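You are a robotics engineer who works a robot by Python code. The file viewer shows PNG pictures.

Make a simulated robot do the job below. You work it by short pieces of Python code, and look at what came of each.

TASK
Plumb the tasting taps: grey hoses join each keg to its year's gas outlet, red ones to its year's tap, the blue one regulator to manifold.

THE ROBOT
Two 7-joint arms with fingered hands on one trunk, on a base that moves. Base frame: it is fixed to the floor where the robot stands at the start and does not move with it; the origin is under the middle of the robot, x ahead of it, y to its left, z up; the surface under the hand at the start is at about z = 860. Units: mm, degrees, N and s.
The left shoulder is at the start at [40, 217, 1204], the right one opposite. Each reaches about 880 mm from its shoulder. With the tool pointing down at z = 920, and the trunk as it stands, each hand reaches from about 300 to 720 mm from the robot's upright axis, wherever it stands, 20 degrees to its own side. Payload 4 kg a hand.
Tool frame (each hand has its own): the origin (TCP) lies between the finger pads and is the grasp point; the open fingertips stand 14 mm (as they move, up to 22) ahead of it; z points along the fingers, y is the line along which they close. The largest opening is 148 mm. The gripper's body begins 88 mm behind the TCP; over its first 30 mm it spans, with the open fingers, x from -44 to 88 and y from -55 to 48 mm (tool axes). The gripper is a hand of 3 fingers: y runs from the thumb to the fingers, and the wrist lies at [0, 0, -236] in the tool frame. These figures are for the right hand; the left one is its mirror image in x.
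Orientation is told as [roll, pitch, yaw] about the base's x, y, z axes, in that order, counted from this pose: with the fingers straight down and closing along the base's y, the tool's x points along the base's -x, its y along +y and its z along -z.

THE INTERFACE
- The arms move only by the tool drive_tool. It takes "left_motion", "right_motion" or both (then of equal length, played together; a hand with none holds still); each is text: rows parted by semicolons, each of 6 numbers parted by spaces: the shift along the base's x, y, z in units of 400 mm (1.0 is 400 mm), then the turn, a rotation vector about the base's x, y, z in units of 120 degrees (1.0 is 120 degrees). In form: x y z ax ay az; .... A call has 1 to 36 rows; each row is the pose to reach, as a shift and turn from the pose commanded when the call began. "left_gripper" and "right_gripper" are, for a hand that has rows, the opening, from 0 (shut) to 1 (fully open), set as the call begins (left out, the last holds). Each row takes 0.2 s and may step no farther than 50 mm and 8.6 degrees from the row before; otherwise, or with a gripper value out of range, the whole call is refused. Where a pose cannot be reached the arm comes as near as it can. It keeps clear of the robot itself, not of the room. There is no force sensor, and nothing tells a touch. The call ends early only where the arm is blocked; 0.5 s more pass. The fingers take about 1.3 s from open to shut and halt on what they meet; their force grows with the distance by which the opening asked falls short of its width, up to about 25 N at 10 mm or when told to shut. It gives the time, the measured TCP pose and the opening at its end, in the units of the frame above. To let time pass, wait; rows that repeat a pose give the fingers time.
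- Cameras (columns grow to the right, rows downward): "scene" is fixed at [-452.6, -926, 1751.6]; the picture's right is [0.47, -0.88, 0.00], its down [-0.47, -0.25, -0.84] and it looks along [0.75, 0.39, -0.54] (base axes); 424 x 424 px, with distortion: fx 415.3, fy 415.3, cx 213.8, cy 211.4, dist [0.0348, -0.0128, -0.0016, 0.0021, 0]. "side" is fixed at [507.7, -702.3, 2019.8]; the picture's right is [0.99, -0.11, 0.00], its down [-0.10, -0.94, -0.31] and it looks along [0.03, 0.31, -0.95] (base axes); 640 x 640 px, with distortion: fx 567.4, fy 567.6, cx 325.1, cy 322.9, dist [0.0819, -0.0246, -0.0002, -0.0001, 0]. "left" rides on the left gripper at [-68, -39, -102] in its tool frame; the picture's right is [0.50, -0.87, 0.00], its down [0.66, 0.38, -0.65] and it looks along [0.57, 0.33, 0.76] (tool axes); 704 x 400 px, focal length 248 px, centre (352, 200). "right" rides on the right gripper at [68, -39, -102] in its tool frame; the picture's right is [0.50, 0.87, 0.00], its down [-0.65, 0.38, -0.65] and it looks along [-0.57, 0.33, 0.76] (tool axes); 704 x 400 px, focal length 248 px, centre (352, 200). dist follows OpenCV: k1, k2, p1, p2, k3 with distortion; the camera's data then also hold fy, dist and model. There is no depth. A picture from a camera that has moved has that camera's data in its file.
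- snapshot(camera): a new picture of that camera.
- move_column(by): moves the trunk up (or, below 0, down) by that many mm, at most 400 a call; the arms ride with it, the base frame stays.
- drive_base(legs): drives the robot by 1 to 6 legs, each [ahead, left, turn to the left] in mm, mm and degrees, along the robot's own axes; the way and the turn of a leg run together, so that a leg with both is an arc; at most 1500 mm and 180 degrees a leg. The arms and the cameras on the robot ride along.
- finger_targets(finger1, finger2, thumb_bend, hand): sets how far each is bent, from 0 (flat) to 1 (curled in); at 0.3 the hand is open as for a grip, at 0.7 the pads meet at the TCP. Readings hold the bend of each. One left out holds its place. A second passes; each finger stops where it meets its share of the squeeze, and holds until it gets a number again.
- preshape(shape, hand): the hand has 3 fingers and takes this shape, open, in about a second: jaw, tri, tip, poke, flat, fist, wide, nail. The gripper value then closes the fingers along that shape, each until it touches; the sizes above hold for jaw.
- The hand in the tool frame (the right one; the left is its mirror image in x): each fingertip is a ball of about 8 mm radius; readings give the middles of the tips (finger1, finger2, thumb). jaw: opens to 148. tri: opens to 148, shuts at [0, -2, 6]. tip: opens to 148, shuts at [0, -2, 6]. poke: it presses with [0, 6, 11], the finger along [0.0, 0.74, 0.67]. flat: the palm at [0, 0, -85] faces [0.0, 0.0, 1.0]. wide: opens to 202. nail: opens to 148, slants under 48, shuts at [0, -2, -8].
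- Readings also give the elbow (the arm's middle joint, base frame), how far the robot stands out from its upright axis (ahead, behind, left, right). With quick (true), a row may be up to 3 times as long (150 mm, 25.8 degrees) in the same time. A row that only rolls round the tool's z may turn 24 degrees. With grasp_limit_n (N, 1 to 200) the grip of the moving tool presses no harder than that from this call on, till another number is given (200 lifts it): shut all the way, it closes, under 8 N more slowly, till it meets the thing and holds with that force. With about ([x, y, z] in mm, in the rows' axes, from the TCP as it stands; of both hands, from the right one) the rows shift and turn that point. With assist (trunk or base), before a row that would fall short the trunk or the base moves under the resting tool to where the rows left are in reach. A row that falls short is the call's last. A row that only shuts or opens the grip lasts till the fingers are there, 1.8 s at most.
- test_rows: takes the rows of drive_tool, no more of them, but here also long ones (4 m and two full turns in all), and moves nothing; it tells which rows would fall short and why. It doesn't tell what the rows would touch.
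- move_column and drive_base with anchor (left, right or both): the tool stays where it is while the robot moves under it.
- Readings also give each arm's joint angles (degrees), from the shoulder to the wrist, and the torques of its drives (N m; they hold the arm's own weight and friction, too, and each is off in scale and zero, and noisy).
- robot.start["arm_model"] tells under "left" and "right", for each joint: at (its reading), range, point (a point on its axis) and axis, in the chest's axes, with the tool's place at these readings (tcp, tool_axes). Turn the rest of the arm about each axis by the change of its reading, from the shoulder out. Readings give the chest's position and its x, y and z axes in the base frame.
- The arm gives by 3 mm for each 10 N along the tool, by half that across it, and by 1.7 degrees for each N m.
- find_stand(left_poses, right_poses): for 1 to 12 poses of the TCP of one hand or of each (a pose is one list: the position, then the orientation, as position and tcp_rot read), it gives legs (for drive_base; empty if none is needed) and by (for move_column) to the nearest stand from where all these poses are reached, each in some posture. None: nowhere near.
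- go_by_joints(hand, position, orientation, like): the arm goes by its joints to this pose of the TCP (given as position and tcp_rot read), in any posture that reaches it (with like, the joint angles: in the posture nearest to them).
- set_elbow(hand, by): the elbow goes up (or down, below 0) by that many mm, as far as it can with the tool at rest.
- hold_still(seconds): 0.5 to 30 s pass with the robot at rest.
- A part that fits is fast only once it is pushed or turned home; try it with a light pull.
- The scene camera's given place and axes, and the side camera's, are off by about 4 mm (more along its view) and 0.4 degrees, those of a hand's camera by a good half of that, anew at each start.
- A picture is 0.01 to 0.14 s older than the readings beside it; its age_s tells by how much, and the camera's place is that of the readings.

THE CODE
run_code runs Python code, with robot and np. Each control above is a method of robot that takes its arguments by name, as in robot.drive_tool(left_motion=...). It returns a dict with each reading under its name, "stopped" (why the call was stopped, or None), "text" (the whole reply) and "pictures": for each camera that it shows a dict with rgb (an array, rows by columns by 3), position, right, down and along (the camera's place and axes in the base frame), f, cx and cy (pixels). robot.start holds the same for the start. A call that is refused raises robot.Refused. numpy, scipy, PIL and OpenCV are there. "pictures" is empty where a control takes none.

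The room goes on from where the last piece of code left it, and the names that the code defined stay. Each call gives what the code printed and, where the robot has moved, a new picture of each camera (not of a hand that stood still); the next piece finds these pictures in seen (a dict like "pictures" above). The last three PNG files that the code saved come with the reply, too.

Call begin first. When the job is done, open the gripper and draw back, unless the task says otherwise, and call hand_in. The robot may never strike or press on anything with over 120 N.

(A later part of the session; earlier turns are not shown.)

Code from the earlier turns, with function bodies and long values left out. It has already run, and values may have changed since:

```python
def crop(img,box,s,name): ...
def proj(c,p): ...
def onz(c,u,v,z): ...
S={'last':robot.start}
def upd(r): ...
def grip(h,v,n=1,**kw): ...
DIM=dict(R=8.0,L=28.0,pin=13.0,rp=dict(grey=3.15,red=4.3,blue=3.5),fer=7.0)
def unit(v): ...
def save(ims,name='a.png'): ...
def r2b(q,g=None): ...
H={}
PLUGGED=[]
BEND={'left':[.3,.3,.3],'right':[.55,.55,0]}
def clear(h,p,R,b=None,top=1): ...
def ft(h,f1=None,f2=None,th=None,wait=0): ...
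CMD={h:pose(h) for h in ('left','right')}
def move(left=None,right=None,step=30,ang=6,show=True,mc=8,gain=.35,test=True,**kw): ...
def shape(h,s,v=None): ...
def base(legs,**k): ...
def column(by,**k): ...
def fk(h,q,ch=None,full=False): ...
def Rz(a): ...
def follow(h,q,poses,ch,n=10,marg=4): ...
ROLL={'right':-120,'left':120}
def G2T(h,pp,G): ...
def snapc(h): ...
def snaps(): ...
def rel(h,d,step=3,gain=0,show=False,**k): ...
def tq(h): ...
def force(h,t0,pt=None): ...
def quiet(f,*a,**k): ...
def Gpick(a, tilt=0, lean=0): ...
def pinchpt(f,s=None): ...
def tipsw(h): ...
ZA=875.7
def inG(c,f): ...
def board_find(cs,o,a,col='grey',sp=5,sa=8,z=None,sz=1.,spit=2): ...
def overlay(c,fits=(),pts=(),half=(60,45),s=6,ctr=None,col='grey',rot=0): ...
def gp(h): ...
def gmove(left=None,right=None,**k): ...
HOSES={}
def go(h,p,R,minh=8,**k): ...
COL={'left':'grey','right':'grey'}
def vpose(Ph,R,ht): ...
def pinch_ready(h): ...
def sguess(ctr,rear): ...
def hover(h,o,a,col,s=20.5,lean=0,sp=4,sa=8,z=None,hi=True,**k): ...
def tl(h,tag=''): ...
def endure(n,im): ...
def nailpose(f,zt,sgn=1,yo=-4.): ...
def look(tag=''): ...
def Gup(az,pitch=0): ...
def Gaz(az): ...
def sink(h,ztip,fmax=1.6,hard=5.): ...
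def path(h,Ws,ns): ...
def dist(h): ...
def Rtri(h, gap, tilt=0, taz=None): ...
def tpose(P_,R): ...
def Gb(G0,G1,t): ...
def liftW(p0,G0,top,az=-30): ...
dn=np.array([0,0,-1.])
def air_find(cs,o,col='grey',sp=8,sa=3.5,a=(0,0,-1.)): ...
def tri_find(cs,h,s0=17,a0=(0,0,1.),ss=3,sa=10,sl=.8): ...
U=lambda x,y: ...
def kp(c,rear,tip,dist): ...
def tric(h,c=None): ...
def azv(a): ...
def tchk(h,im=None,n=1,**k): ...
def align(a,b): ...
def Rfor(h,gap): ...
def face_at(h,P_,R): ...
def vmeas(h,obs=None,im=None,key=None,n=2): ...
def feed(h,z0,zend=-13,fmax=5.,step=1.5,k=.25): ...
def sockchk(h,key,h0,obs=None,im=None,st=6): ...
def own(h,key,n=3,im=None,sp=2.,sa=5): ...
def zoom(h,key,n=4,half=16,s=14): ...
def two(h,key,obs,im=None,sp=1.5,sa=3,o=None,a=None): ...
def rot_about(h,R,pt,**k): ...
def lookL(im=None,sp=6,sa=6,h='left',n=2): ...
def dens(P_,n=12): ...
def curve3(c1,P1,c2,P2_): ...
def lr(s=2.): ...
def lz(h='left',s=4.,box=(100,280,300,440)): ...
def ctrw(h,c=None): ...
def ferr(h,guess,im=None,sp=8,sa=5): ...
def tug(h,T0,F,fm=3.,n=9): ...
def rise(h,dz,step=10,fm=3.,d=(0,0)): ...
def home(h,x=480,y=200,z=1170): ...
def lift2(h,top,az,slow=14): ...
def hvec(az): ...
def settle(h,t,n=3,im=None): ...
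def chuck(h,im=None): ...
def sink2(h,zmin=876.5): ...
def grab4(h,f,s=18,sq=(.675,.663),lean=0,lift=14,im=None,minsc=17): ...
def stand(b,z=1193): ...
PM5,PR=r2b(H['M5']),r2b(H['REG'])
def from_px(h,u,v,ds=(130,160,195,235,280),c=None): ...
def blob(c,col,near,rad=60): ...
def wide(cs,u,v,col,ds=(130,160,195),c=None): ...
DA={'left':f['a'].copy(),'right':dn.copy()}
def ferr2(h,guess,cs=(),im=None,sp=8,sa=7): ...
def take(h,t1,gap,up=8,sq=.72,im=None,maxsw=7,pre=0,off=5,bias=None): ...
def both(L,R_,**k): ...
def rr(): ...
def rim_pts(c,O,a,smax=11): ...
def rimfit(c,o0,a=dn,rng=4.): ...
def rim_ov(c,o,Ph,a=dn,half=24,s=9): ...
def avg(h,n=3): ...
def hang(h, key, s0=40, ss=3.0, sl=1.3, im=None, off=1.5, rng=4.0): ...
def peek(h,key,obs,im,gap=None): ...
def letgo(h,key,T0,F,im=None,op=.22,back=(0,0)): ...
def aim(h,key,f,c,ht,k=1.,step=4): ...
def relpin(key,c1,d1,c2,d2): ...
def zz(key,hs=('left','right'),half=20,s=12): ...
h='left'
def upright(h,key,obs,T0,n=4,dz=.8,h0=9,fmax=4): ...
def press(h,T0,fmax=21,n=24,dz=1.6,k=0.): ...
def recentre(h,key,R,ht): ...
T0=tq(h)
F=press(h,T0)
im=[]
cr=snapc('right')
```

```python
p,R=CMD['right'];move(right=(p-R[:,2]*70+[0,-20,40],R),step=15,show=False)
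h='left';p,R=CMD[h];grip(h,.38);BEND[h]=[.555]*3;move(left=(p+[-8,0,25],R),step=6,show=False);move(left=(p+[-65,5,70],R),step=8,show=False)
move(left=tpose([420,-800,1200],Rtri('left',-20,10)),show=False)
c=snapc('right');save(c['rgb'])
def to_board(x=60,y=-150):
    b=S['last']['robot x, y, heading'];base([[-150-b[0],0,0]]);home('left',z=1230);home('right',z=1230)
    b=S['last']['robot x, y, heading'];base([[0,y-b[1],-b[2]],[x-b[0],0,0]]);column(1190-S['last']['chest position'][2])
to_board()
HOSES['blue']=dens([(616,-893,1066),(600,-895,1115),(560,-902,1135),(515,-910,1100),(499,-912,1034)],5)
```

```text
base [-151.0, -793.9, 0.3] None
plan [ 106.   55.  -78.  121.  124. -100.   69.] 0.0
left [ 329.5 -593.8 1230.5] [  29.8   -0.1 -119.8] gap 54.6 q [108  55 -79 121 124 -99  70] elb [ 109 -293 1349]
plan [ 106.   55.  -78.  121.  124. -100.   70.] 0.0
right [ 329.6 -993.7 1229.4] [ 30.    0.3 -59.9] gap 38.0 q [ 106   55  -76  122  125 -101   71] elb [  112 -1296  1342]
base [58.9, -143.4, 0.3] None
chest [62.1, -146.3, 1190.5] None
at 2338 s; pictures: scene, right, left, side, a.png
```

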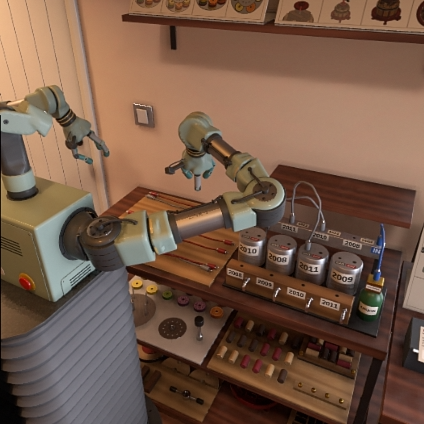

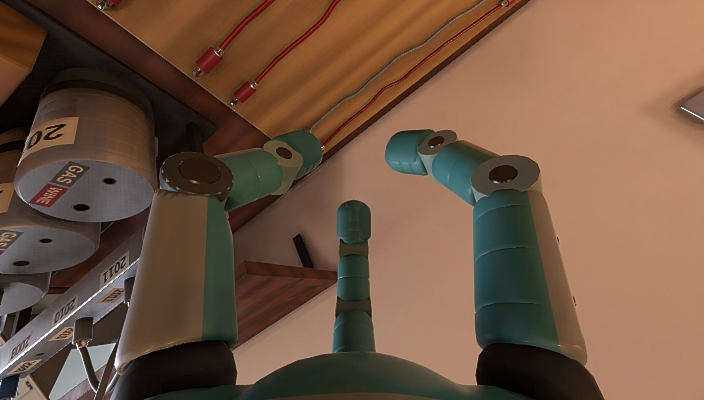

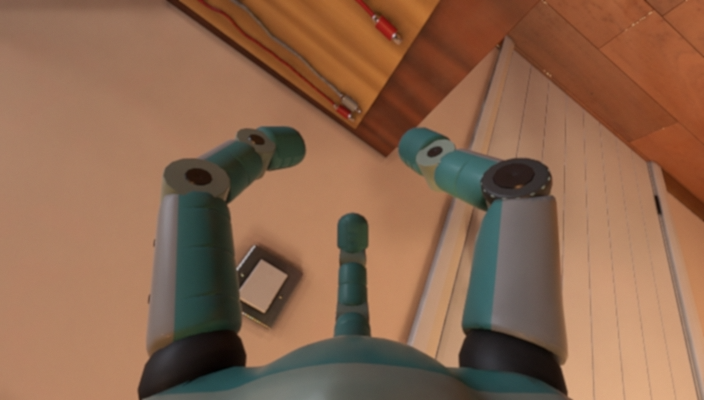

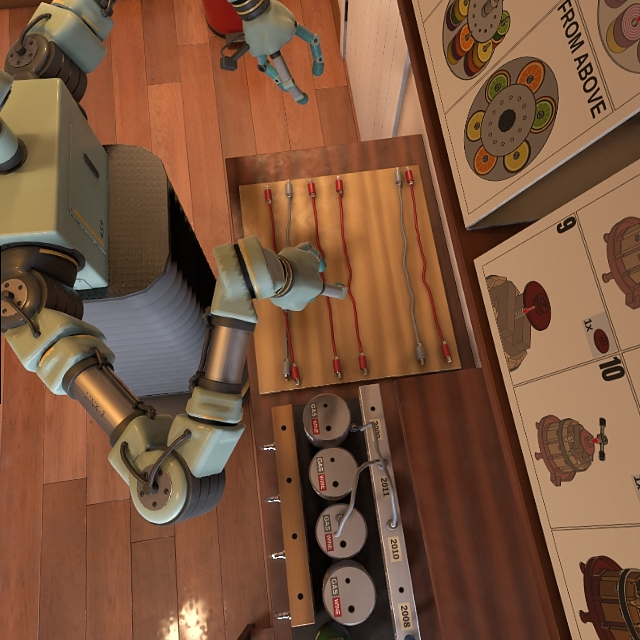

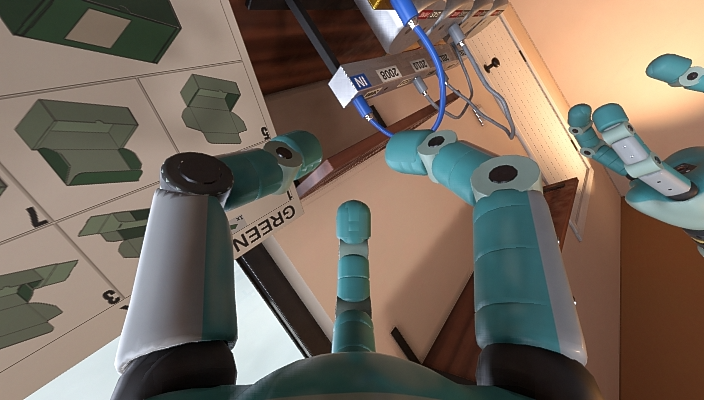

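```python
S['side']=sd=snaps();crop(sd['rgb'],(220,140,480,400),3,'a.png')
o,a=sguess((601,637),(597,612));print(o,a)
def liftW2(p0,G0,top,az):
    G1=Gup(az);top=np.array(top,float);H_=top[2]-p0[2]
    return [(np.r_[p0[:2]*.75+top[:2]*.25,p0[2]+.33*H_],Gb(G0,G1,.4)),(np.r_[p0[:2]*.3+top[:2]*.7,p0[2]+.6*H_],Gb(G0,G1,.8)),(top-[0,0,85],G1),(top,G1)]
h='right';q0=S['last'][h+'_joint angles']
for lean in (0,10):
  for TOP,az in (([650,-200,1365],30),([650,-120,1365],30),([650,-200,1365],45)):
    G0=Gpick(a,0,lean);p0=np.r_[pinchpt(dict(o=o,a=a),18)[:2],878]
    q,e=follow(h,q0,[G2T(h,np.r_[p0[:2],1000],G0),G2T(h,p0,G0)],None);q2,e2=follow(h,q,[G2T(h,*w) for w in liftW2(p0,G0,TOP,az)],None)
    print(lean,TOP,az,round(e,1),np.round(q),round(e2,1),np.round(q2),clear(h,*G2T(h,p0,G0),b=[0,.6,.6]),fk(h,q,full=True)[2][3].round())
```

```text
[ 736.92 -420.23  875.7 ] [-0. -1.  0.]
0 [650, -200, 1365] 30 0.2 [  83.   12.  -85.   21.  116. -102.   11.] 0.1 [116.  43. -90. 120.  45. -57. -22.] (3.0, 'table', 'f2_2') [ 459. -406. 1149.]
0 [650, -120, 1365] 30 0.2 [  83.   12.  -85.   21.  116. -102.   11.] 0.1 [117.  30. -92. 116.  44. -66. -12.] (3.0, 'table', 'f2_2') [ 459. -406. 1149.]
0 [650, -200, 1365] 45 0.2 [  83.   12.  -85.   21.  116. -102.   11.] 0.1 [116.  48. -94. 112.  47. -25. -44.] (3.0, 'table', 'f2_2') [ 459. -406. 1149.]
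10 [650, -200, 1365] 30 0.0 [ 79.  26. -81.  54. 104. -94.  26.] 0.0 [114.  43. -88. 120.  46. -58. -23.] (-0.9, 'table', 'f3_2') [ 435. -493. 1134.]
10 [650, -120, 1365] 30 0.0 [ 79.  26. -81.  54. 104. -94.  26.] 0.0 [115.  30. -90. 116.  45. -67. -14.] (-0.9, 'table', 'f3_2') [ 435. -493. 1134.]
10 [650, -200, 1365] 45 0.0 [ 79.  26. -81.  54. 104. -94.  26.] 0.0 [116.  48. -94. 112.  47. -25. -43.] (-0.9, 'table', 'f3_2') [ 435. -493. 1134.]
at 2338 s; pictures: a.png
```

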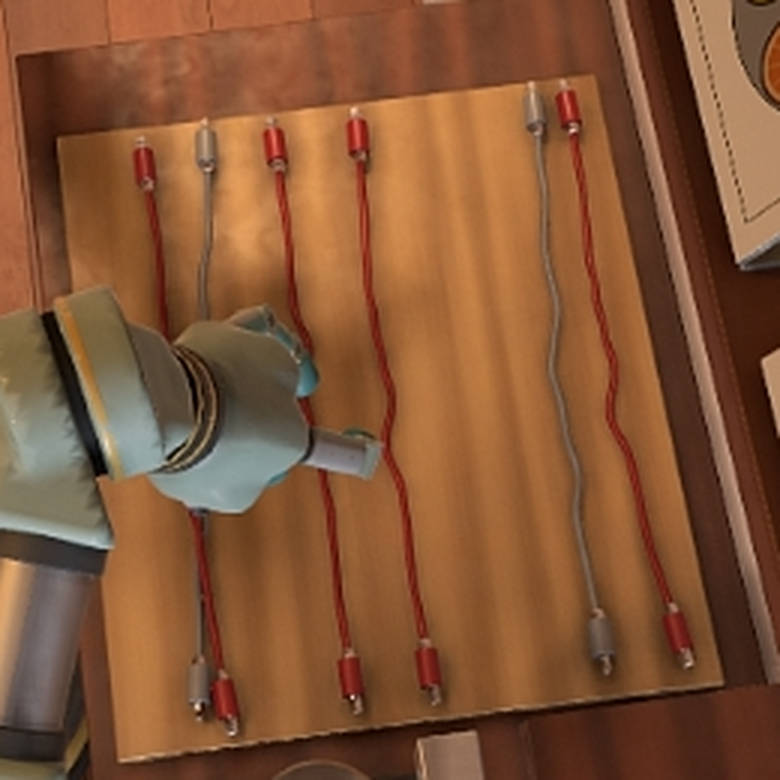

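```python
base([[11,0,0]])
grip('left',.5);BEND['left']=[.51]*3;go('left',*tpose([610,-20,1090],Rtri('left',-65,32)))
h='right';pinch_ready(h);im=[];c,f=hover(h,o,a,'grey',s=18);im.append(overlay(c,[f],half=(60,45),s=5));save(im);print(inG(c,f),S['last'][h+'_joint angles'])
```

```text
base [69.0, -144.8, 0.4] None
right hover [ 734.7  -423.91  875.63] [ 0.03 -1.    0.  ] 27.1
(array([-1.02, 21.7 , 28.43]), array([ 0.02,  1.  , -0.  ])) [84.3, 21.0, -84.1, 41.9, 117.6, -107.2, 25.1]
at 2351 s; pictures: scene, right, left, side, a.png
```

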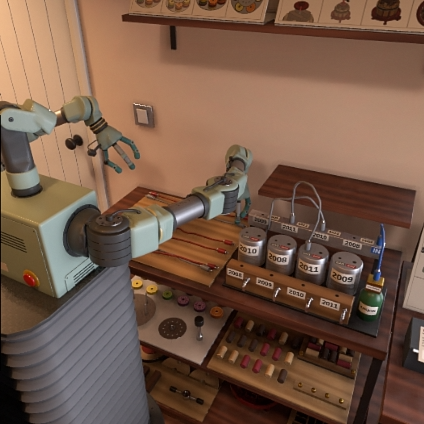

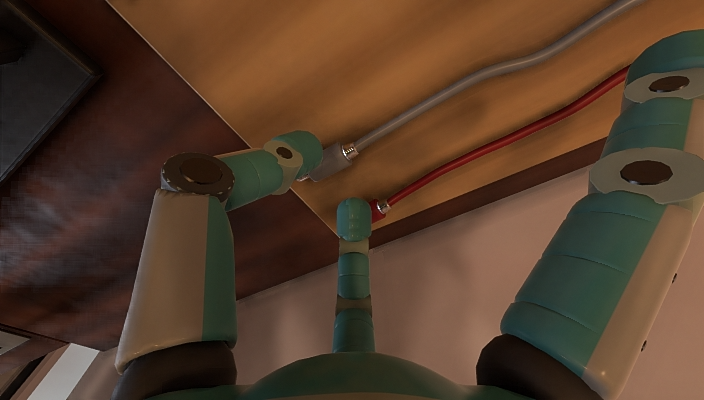

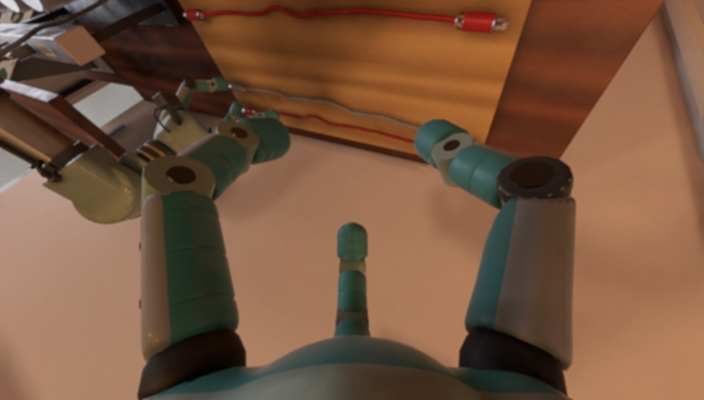

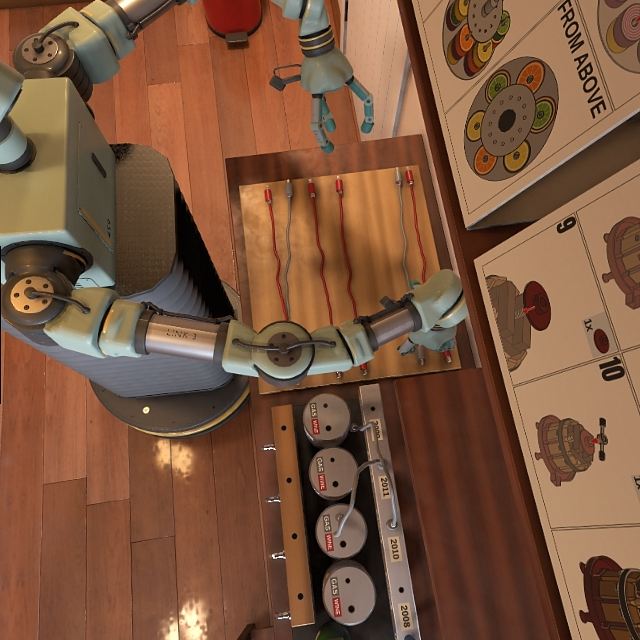

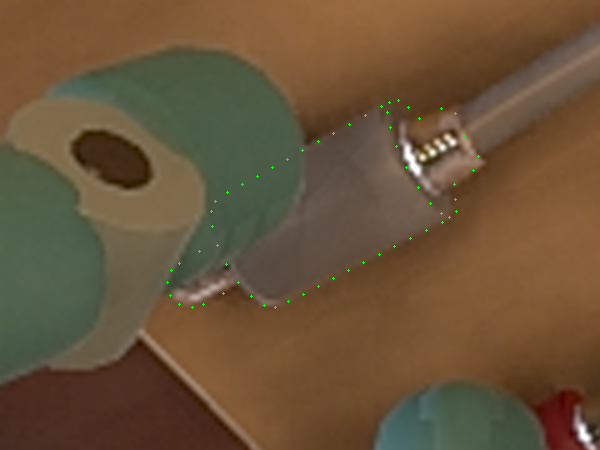

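```python
OTHER={'left':'right','right':'left'}
def pick_lift(h,f,TOP,im,lean=0):
    sg=1 if h=='left' else -1;o=OTHER[h];COL[o]=COL[h]
    grab4(h,f,im=im,lean=lean);lift2(h,TOP,-30*sg);ft(h,.4,None,None);tl(h,' up')
    tg=np.array(TOP)+[12,18*sg,-397];gap=65*sg;DA[o]=dn.copy()
    move(**{o:tpose(tg-hvec(gap)*40+[0,0,8],Rtri(o,gap,32))},step=25,show=False,mc=3)
    t1,f,c=ferr2(o,tg,im=im,sp=11,sa=5);im.append(overlay(c,pts=[tg],half=(110,100),s=2,ctr=(352,170)));return t1,gap
im=[];t1,gap=pick_lift('right',f,[650,-170,1365.],im);save(im)
```

```text
right low [ 0.52 18.63 12.31] [-0.02  1.   -0.01] 34.6
  sink [880.8 880.7 880.6 880.1 878.7 878.4 878.4 878.5 878.3] [-1.   0.4 -0.5 -0.2  0.9  0.7  0.8  1.4]
 shut 2359.0 [0.65, 0.66] [[14.4, -2.7, 3.1], [-12.7, -2.5, -0.3]] dist 27.4 wz [876.6 879.8]
 lift right 2360.4 s 17.9 off 3.5 pit 0 yaw 22 sc 28 [[13.0, -8.4, 3.0], [-14.0, -1.8, 0.0]] d 27.9
 up 2370.9 [0.71, 0.67] [[5.1, -12.0, 1.5], [-13.8, -1.2, 0.2]] dist 21.8 wz [1353.9 1364.6]
  top [ 662.7 -175.6  972.4] tool [ 6.  22.9 24.9] a [-0.17  0.06 -0.98] sc 7 t 2373.8
at 2374 s; pictures: scene, right, left, side, a.png
```

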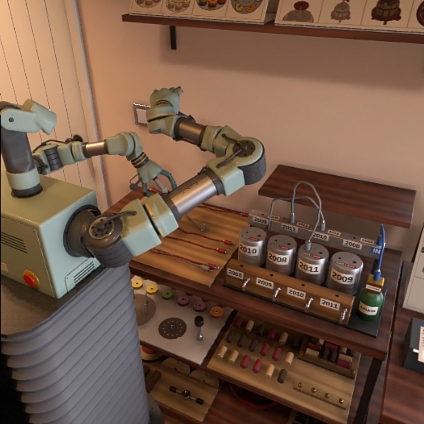

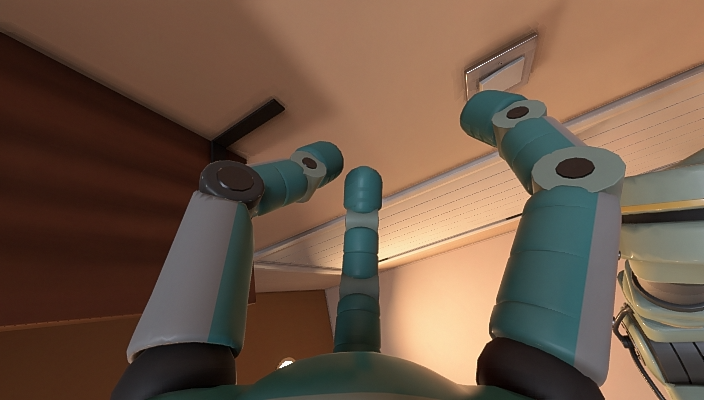

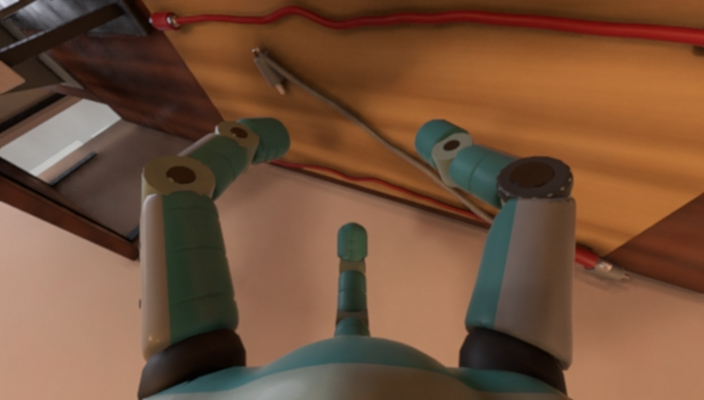

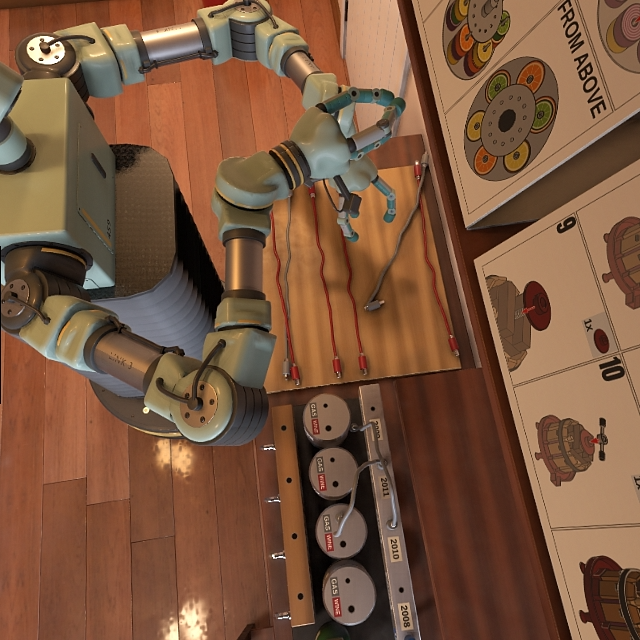

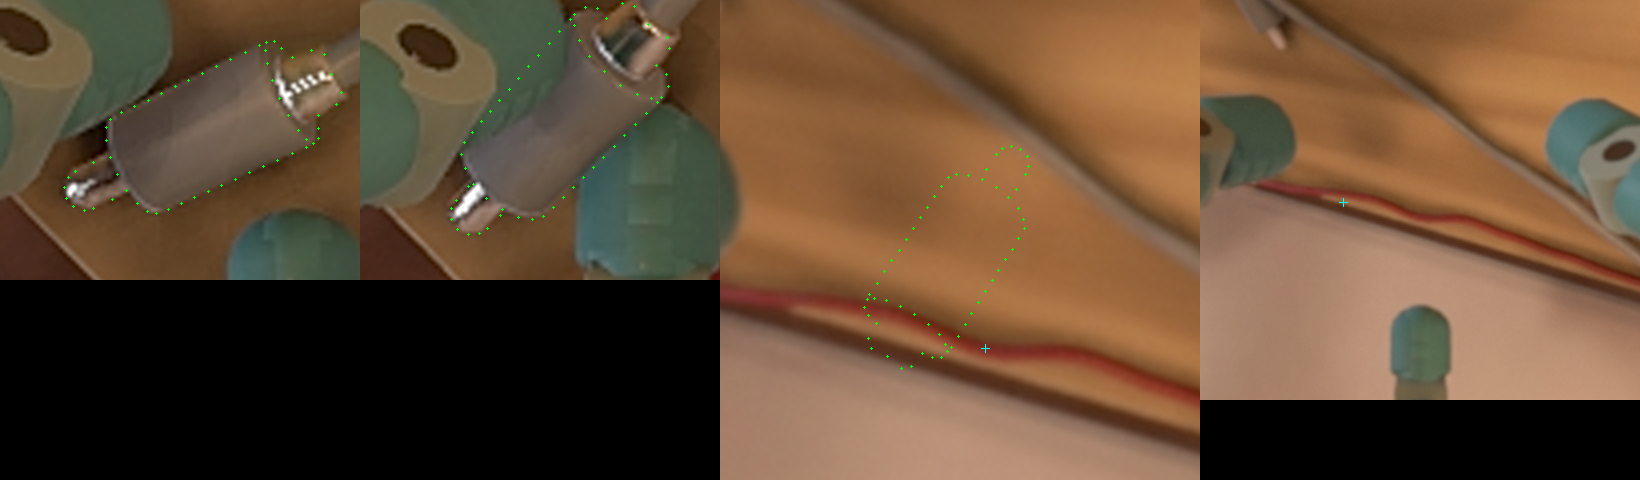

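```python
go('left',*tpose([560,60,1100],Rtri('left',-65,32)))
go('right',*G2T('right',[600,-420,1250],Gup(30)))
S['side']=sd=snaps();crop(sd['rgb'],(330,130,490,390),4,'a.png')
```

```text
at 2380 s; pictures: scene, right, left, side, a.png
```

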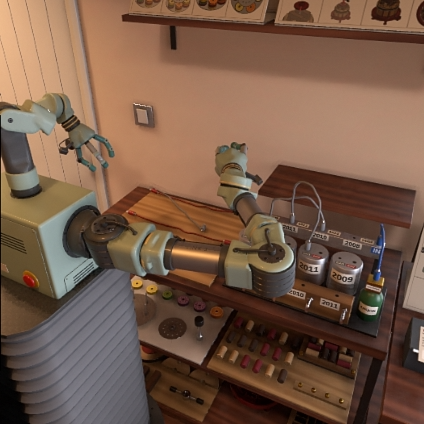

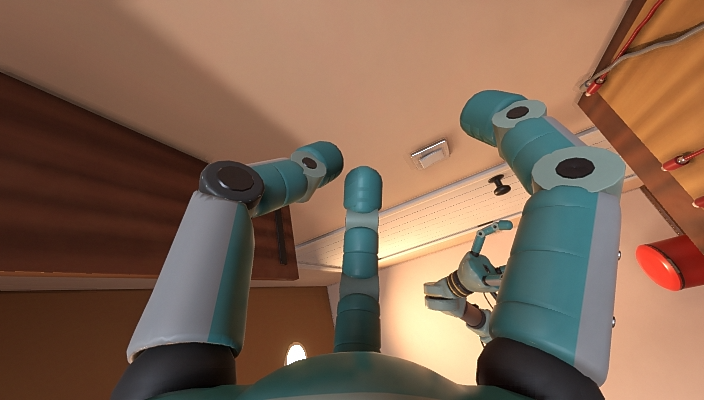

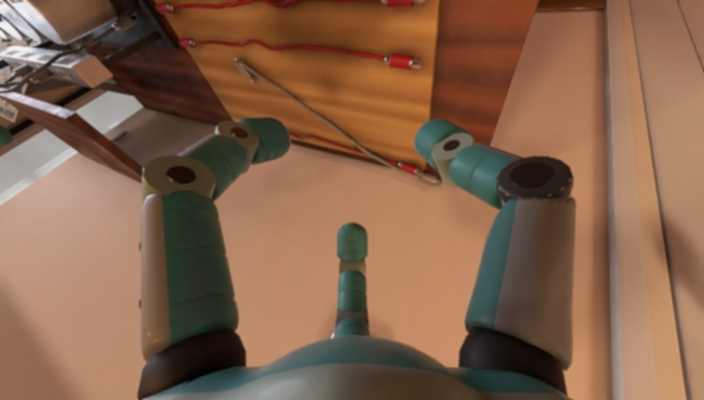

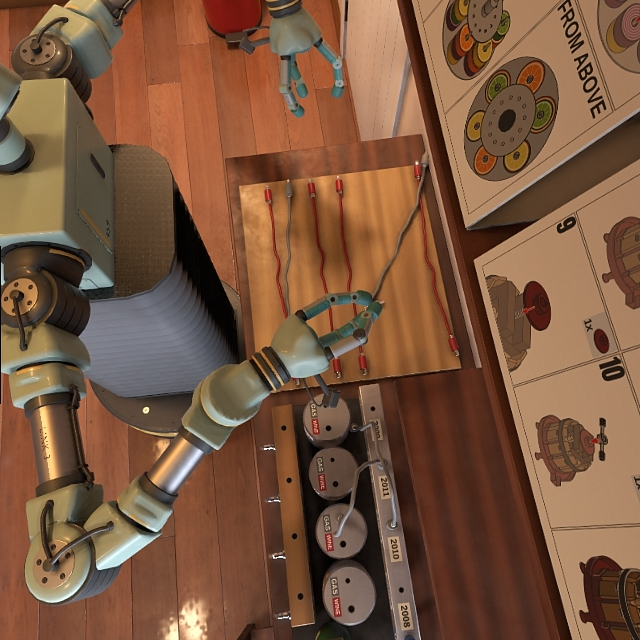

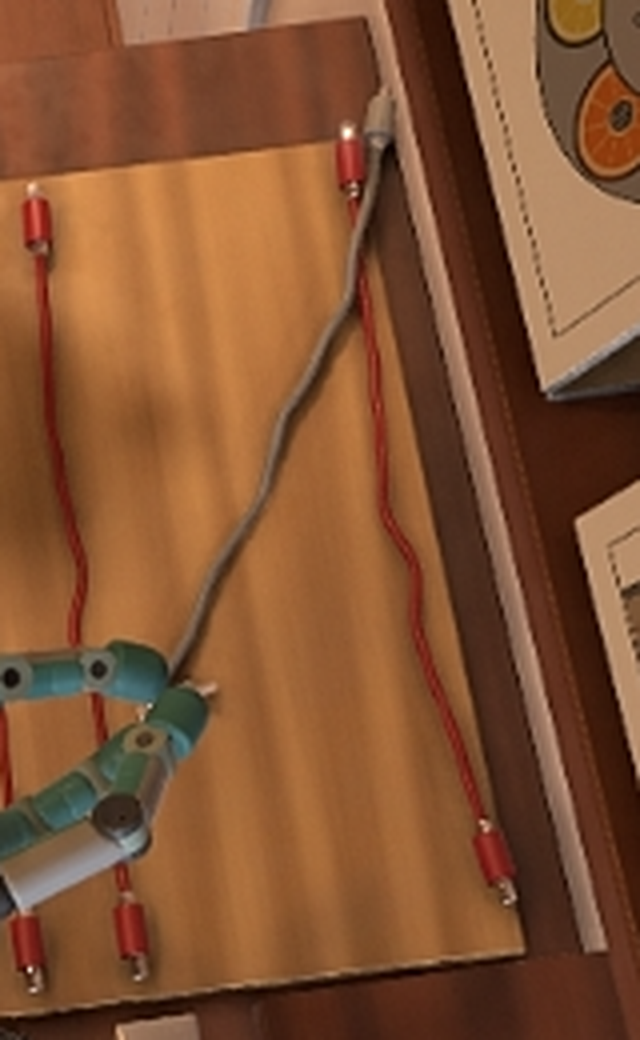

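```python
ROLL.update(left=90,right=-90);PPD={h:Rz(ROLL[h])@np.array([0,-11,6.]) for h in ROLL}
def G2T(h,pp,G): return np.array(pp,float)-G@PPD[h],G@Rz(ROLL[h])
def T2G(h,p,R): G=R@Rz(-ROLL[h]);return p+G@PPD[h],G
def tipsG(h,c=None):
    t=np.array(c['tips'] if c is not None else S['last'][h+'_fingertips']);return t@Rz(ROLL[h]).T-PPD[h]
def pinch_ready(h,th=.5):
    shape(h,'jaw',.4);ft(h,.705,.705,th,wait=.5)
def tl(h,tag=''):
    t=np.array(S['last'][h+'_fingertips']);print(tag,S['last']['t'],t.round(1).tolist(),'span %.1f'%(t[:2,1].mean()-t[2,1]),'wz',tipsw(h)[:,2].round(1))
h='right';pinch_ready(h);tl(h)
o0=onz(sd,381,303,ZA);a0=hvec(20);print(o0)
go(h,*G2T(h,[640,-330,1050],Gaz(-30)));go(h,*G2T(h,np.r_[(o0-a0*13)[:2],930],Gaz(10)))
c=snapc(h);f=board_find([c],o0,a0,'grey',sp=6,sa=15);print(f['o'],f['a'],f['sc'],S['last'][h+'_joint angles'])
S['side']=sd=snaps();save([overlay(c,[f],half=(130,100),s=4)])
```

```text
2385.1 [[8.2, 4.4, 5.9], [-7.8, 5.0, 6.1], [0.3, -44.6, 5.3]] span 49.3 wz [1230.7 1244.3 1261.9]
[ 670.57 -290.35  875.7 ]
[ 663.5  -295.16  875.7 ] [0.96 0.29 0.02] 32.236065739850275 [94.4, 23.6, -101.0, 76.1, 126.1, -98.9, -17.7]
at 2392 s; pictures: scene, right, side, a.png
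```

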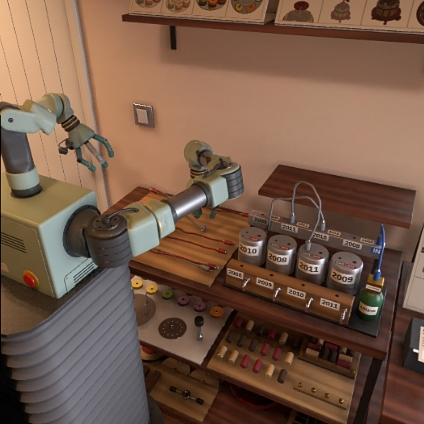

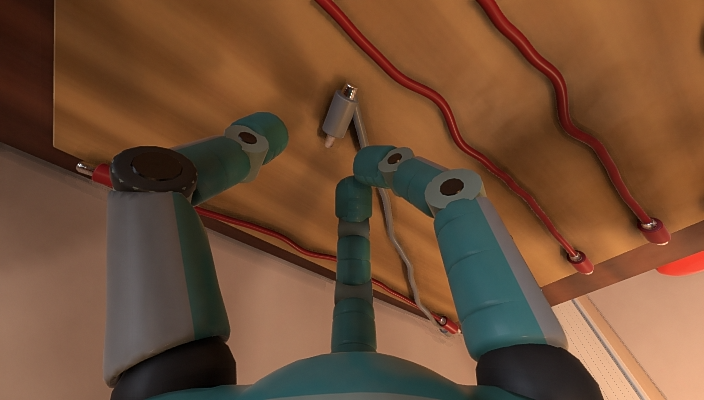

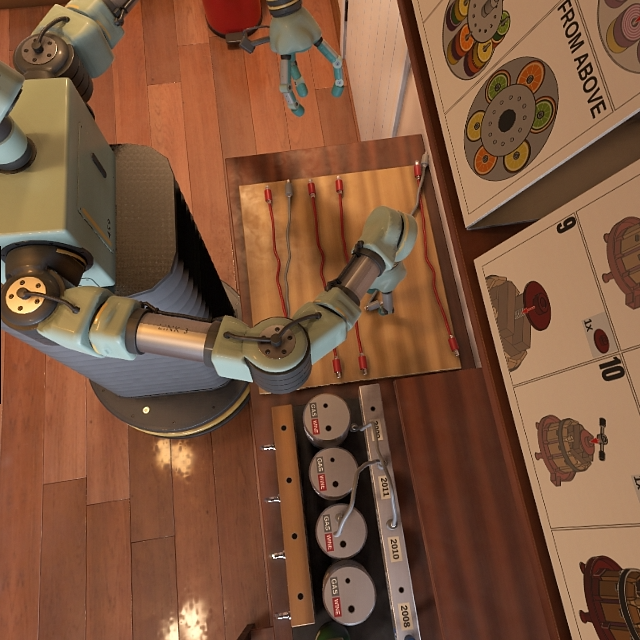

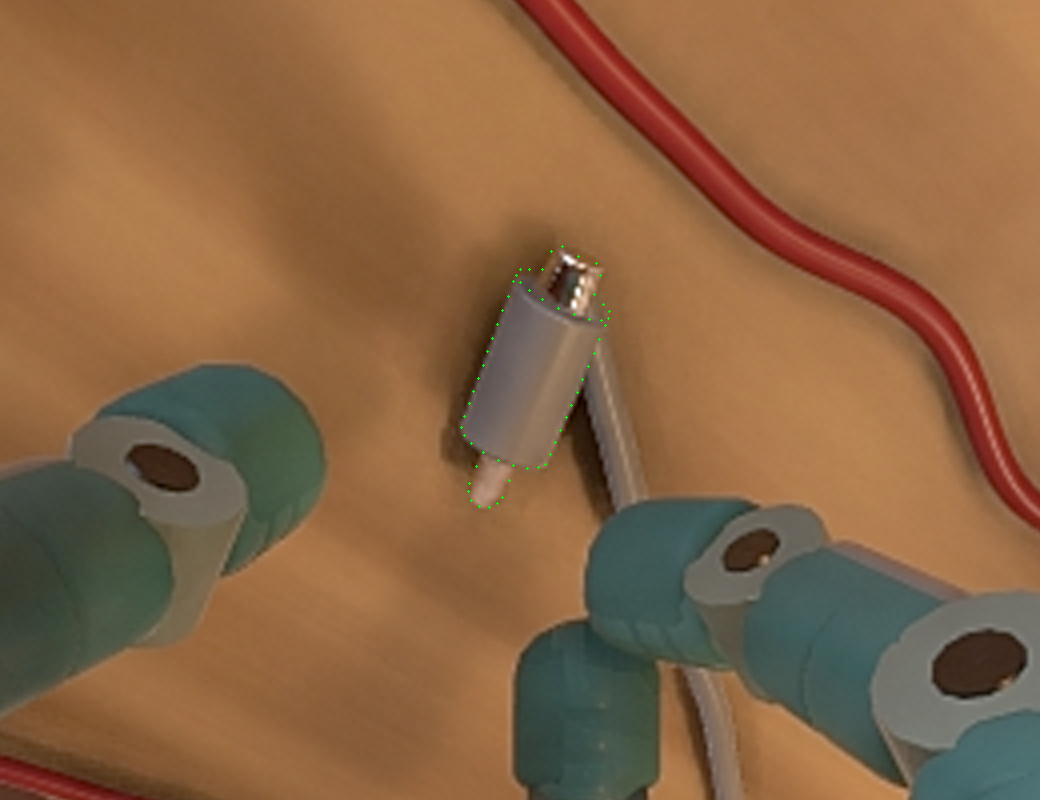

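```python
sw=f['o']-f['a']*33.7;az0=np.degrees(np.arctan2(f['a'][1],f['a'][0]));print(sw,az0,onz(c,362,140,871),onz(c,386,205,871))
def swp(az,z,lat=0): return (np.r_[(sw+hvec(az)*31+hvec(az+90)*lat)[:2],z],Gaz(az))
quiet(gmove,right=swp(az0,895,4),mc=None,step=10);quiet(gmove,right=swp(az0,882.5,4),mc=None,step=3);print(tipsw(h).round(1))
path(h,[swp(az0-k*12,882.5,0) for k in range(1,6)],[3]*5)
quiet(rel,h,hvec(az0+30)*4+[0,0,22],step=6)
c=snapc(h);a1=hvec(az0-55);f=board_find([c],sw+a1*33.7,a1,'grey',sp=6,sa=15);print(f['o'],f['a'],f['sc'])
save([overlay(c,[f],half=(130,100),s=4)])
```

```text
[ 631.28 -305.02  875.  ] 17.03019715438609 [ 657.14 -273.48  871.  ] [ 690.73 -214.76  871.  ]
[[ 645.2 -280.5  884.2]
 [ 659.8 -275.1  883.8]
 [ 667.1 -325.   884.7]]
[ 674.76 -328.02  875.92] [ 0.89 -0.47  0.01] 11.99717538994507
at 2399 s; pictures: scene, right, side, a.png
```

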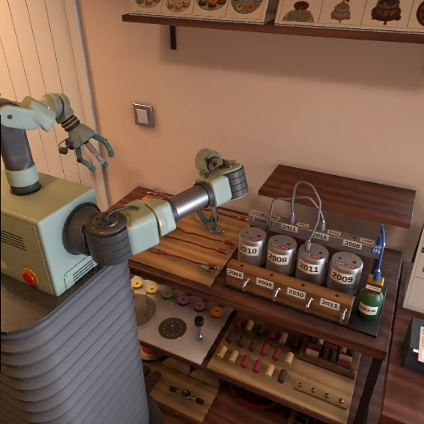

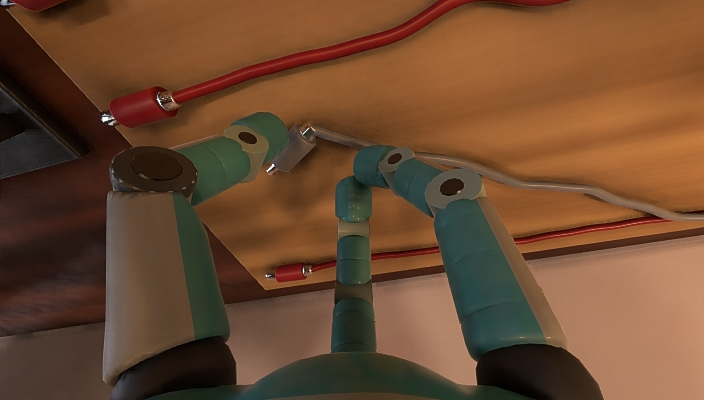

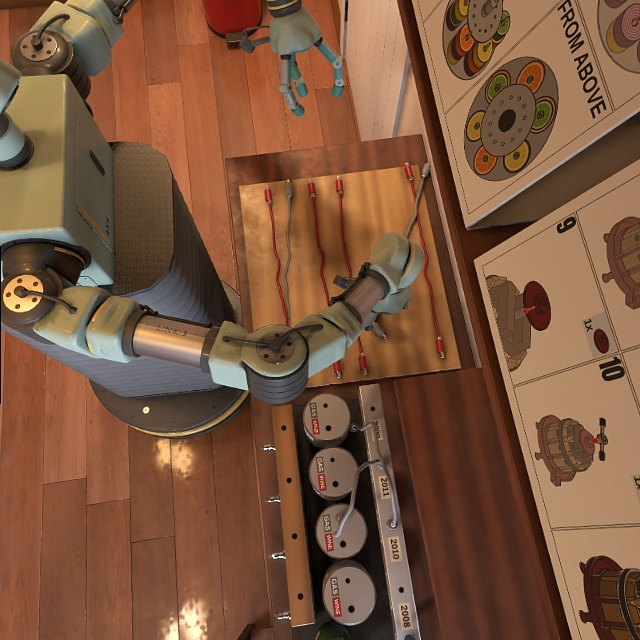

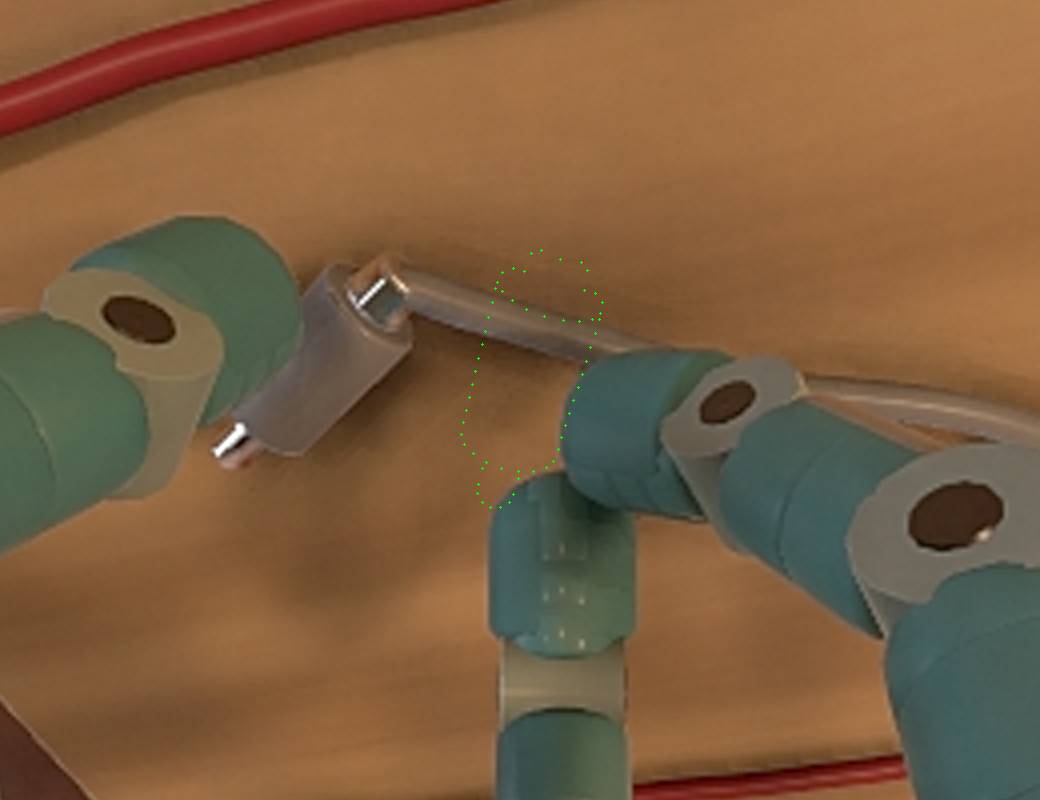

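```python
def pguess(c,rear,tip):
    r=onz(c,*rear,ZA);t=onz(c,*tip,ZA);a=unit(t-r);return (r+t)/2+a*10.3,a
def sink2(h,zmin=876.5):
    zf=lambda:tipsw(h)[:2,2].mean()
    quiet(rel,h,[0,0,-(zf()-880.5)]);T0=tq(h);zs=[zf()];Fs=[]
    for i in range(14):
        quiet(rel,h,[0,0,-.6]);z=zf();F=force(h,T0);zs.append(z);Fs.append(F[2])
        if z<zmin or (z<879.3 and len(zs)>2 and zs[-3]-z<.35 and F[2]>1.) or F[2]>3.5: break
    if F[2]>1.5: quiet(rel,h,[0,0,.6])
    print('  sink',np.round(zs,1),np.round(Fs,1))
def grab5(h,f,th=.63,lean=0,lift=15,im=None,minsc=17,s=13.5):
    col=COL[h];z=ZA
    quiet(gmove,**{h:(np.r_[pinchpt(f,s)[:2],z+24],Gpick(f['a'],0,lean))},mc=None,step=8,ang=4)
    c=snapc(h);f=board_find([c],f['o'],f['a'],col,sp=2,sa=4,z=z);print(h,'low',*inG(c,f),round(f['sc'],1))
    if im is not None: im.append(overlay(c,[f],half=(50,40),s=4,col=col))
    if f['sc']<minsc: raise RuntimeError('plug not seen')
    pp,G=T2G(h,c['tp'],c['tR']);ey=c['tR'][:,1]*[1,1,0];d=pinchpt(f,s)-pp+ey*2.5;quiet(rel,h,[d[0],d[1],0]);sink2(h)
    ft(h,None,None,th);tl(h,' shut');quiet(rel,h,[0,0,lift],step=3.5);tl(h,' lift')
    if im is not None: c=snapc(h);im.append(overlay(c,pts=[gp(h)[0]],half=(50,40),s=4))
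o,a=pguess(c,(306,131),(270,172));f=board_find([c],o,a,'grey',sp=4,sa=8);print(f['o'],f['a'],f['sc'])
im=[];grab5(h,f,im=im);save(im)
```

```text
[ 660.98 -364.08  876.38] [ 0.52 -0.85  0.03] 28.12348154489237
right low [ 1.09 11.69 20.83] [ 0.    1.   -0.01] 34.4
  sink [879.7 879.8 879.8 878.9 878.9 879. ] [-0.8  0.3 -0.1 -0.4  1.3]
 shut 2405.4 [[7.3, 7.2, 7.0], [-7.4, 6.2, 5.8], [0.8, -20.0, 6.4]] span 26.7 wz [878.5 879.8 879.3]
 lift 2406.8 [[6.8, 0.8, 5.3], [-8.2, 0.7, 5.3], [0.0, -25.6, 3.4]] span 26.4 wz [893.5 893.5 895.5]
at 2407 s; pictures: scene, right, side, a.png
```

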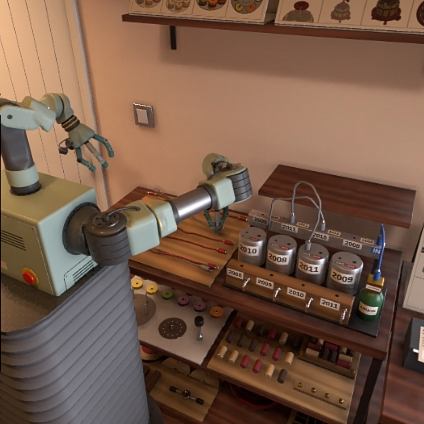

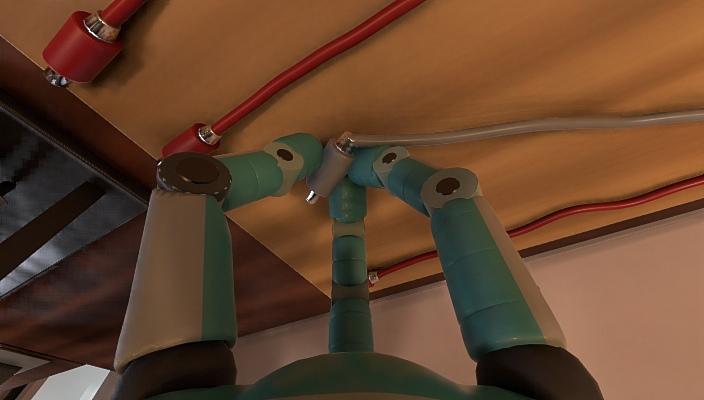

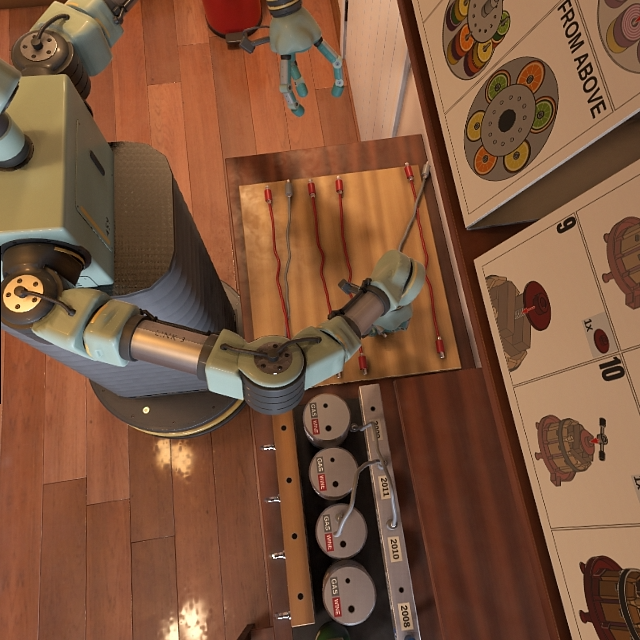

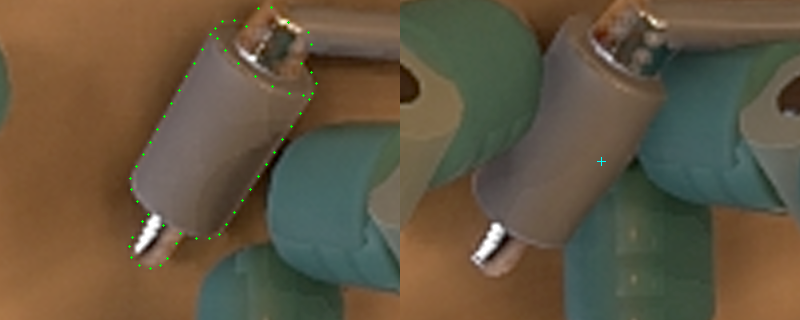

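```python
im=[]
for k in range(3):
    quiet(rel,h,[-15,-6,8],step=2);tl(h,' ');c=snapc(h);im.append(overlay(c,half=(50,40),s=4,ctr=(340,165)))
save(im)
```

```text
2409.1 [[6.8, 0.8, 5.3], [-8.2, 0.7, 5.3], [0.0, -25.6, 3.4]] span 26.4 wz [900.5 900.5 902.5]
  2411.8 [[6.8, 0.8, 5.3], [-8.2, 0.7, 5.3], [0.0, -25.6, 3.4]] span 26.4 wz [908.9 908.9 911. ]
  2414.0 [[6.8, 0.8, 5.3], [-8.2, 0.7, 5.3], [0.0, -25.6, 3.4]] span 26.4 wz [917.6 917.6 919.6]
at 2414 s; pictures: scene, right, side, a.png
```

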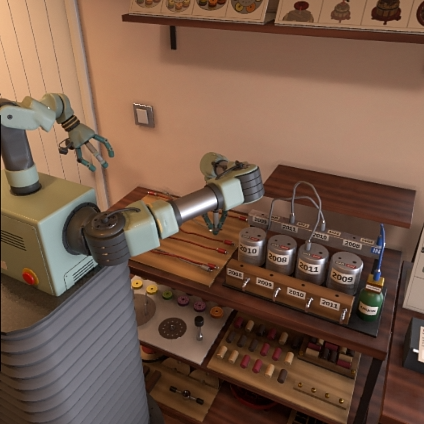

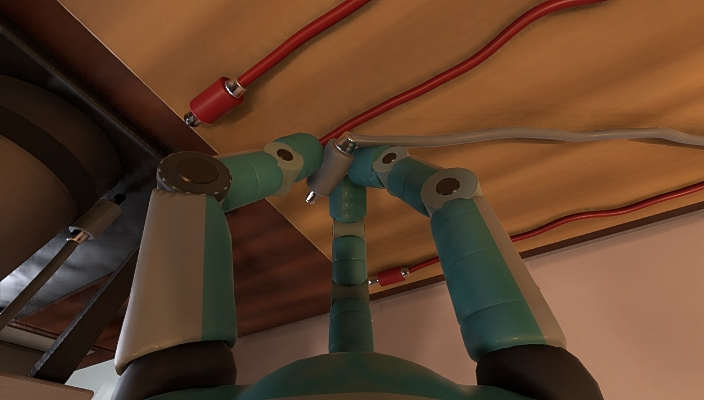

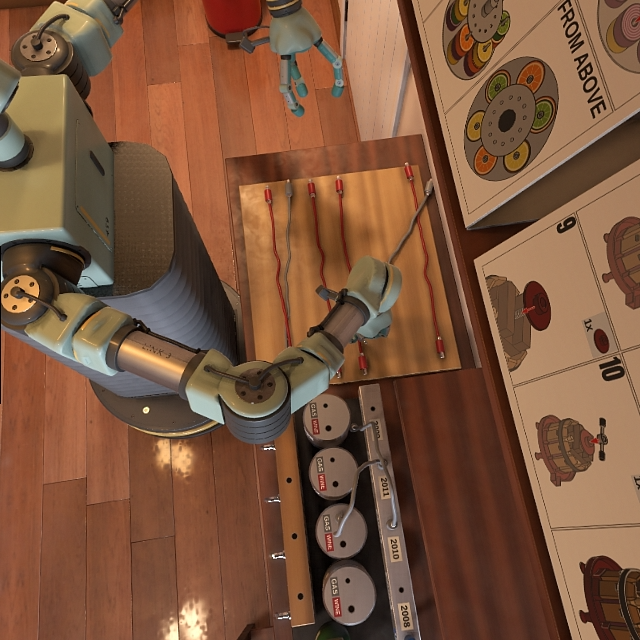

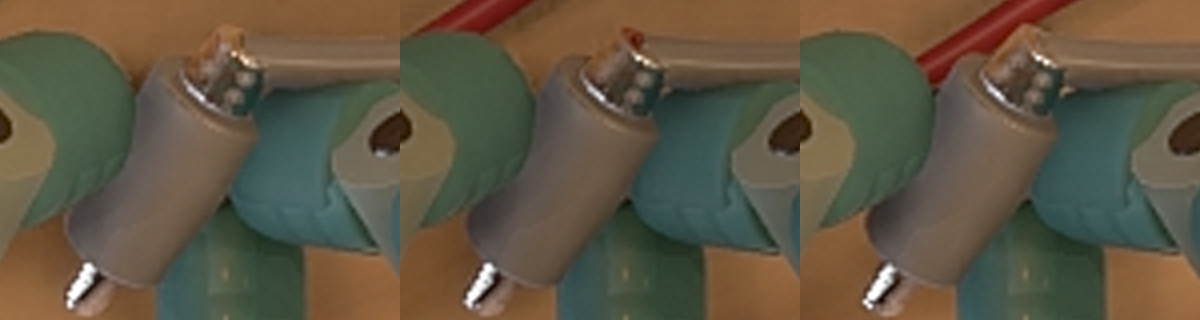

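```python
h='right';p0,G0=gp(h);print(p0,G0.round(2),S['last'][h+'_joint angles'],S['last']['chest position'])
for az in (0,15,30,45,60):
  for top in ([650,-170,1365],[600,-170,1365]):
    G1=Gup(az);top=np.array(top,float);H_=top[2]-p0[2]
    W=[(np.r_[p0[:2]*.75+top[:2]*.25,p0[2]+.33*H_],Gb(G0,G1,.4)),(np.r_[p0[:2]*.3+top[:2]*.7,p0[2]+.6*H_],Gb(G0,G1,.8)),(top-[0,0,85],G1),(top,G1)]
    q,e=follow(h,S['last'][h+'_joint angles'],[G2T(h,*w) for w in W],stand(S['last']['robot x, y, heading'],S['last']['chest position'][2]))
    print(az,top,np.round(q),round(e,1))
```

```text
[ 611.11 -367.43  919.27] [[ 0.85  0.52 -0.  ]
 [ 0.52 -0.85 -0.  ]
 [-0.    0.   -1.  ]] [99.0, 35.4, -111.9, 88.3, 123.7, -87.9, 44.8] [74.0, -146.3, 1197.6]
0 [ 650. -170. 1365.] [ 135.   14. -110.  116.   70. -104.   54.] 0.0
0 [ 600. -170. 1365.] [ 140.   14. -109.  124.   79. -112.   63.] 0.0
15 [ 650. -170. 1365.] [ 130.   26. -105.  121.   54.  -85.   39.] 0.0
15 [ 600. -170. 1365.] [ 134.   26. -104.  130.   61.  -94.   46.] 0.0
30 [ 650. -170. 1365.] [123.  37. -99. 121.  42. -60.  21.] 0.0
30 [ 600. -170. 1365.] [127.  38. -98. 130.  47. -69.  27.] 1.2
45 [ 650. -170. 1365.] [118.  43. -95. 115.  40. -31.  -1.] 0.0
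45 [ 600. -170. 1365.] [120.  46. -93. 125.  43. -40.   5.] 0.0
60 [ 650. -170. 1365.] [ 126.   43. -111.  105.   45.    5.  -22.] 0.0
60 [ 600. -170. 1365.] [ 124.   48. -104.  116.   48.   -6.  -19.] 0.0
at 2414 s; pictures: none, as the robot has not moved
```

```python
TOP=[650,-170,1365]
lift2('right',TOP,30);tl('right',' up')
im=[lz('right',s=2.6,box=(100,260,290,420))]
upd(robot.hold_still(seconds=1.5));tl('right',' up2');im.append(lz('right',s=2.6,box=(100,260,290,420)));save(im)
```

```text
up 2422.7 [[6.8, 0.8, 5.3], [-8.2, 1.3, 4.5], [0.0, -25.6, 3.4]] span 26.7 wz [1359.6 1374.6 1366.3]
[[7, 1, 5], [-8, 1, 4], [0, -26, 3]]
 up2 2424.2 [[6.8, 0.8, 5.3], [-8.2, 1.3, 4.5], [0.0, -25.6, 3.4]] span 26.7 wz [1359.3 1374.3 1366.1]
[[7, 1, 5], [-8, 1, 4], [0, -26, 3]]
at 2424 s; pictures: scene, right, side, a.png
```

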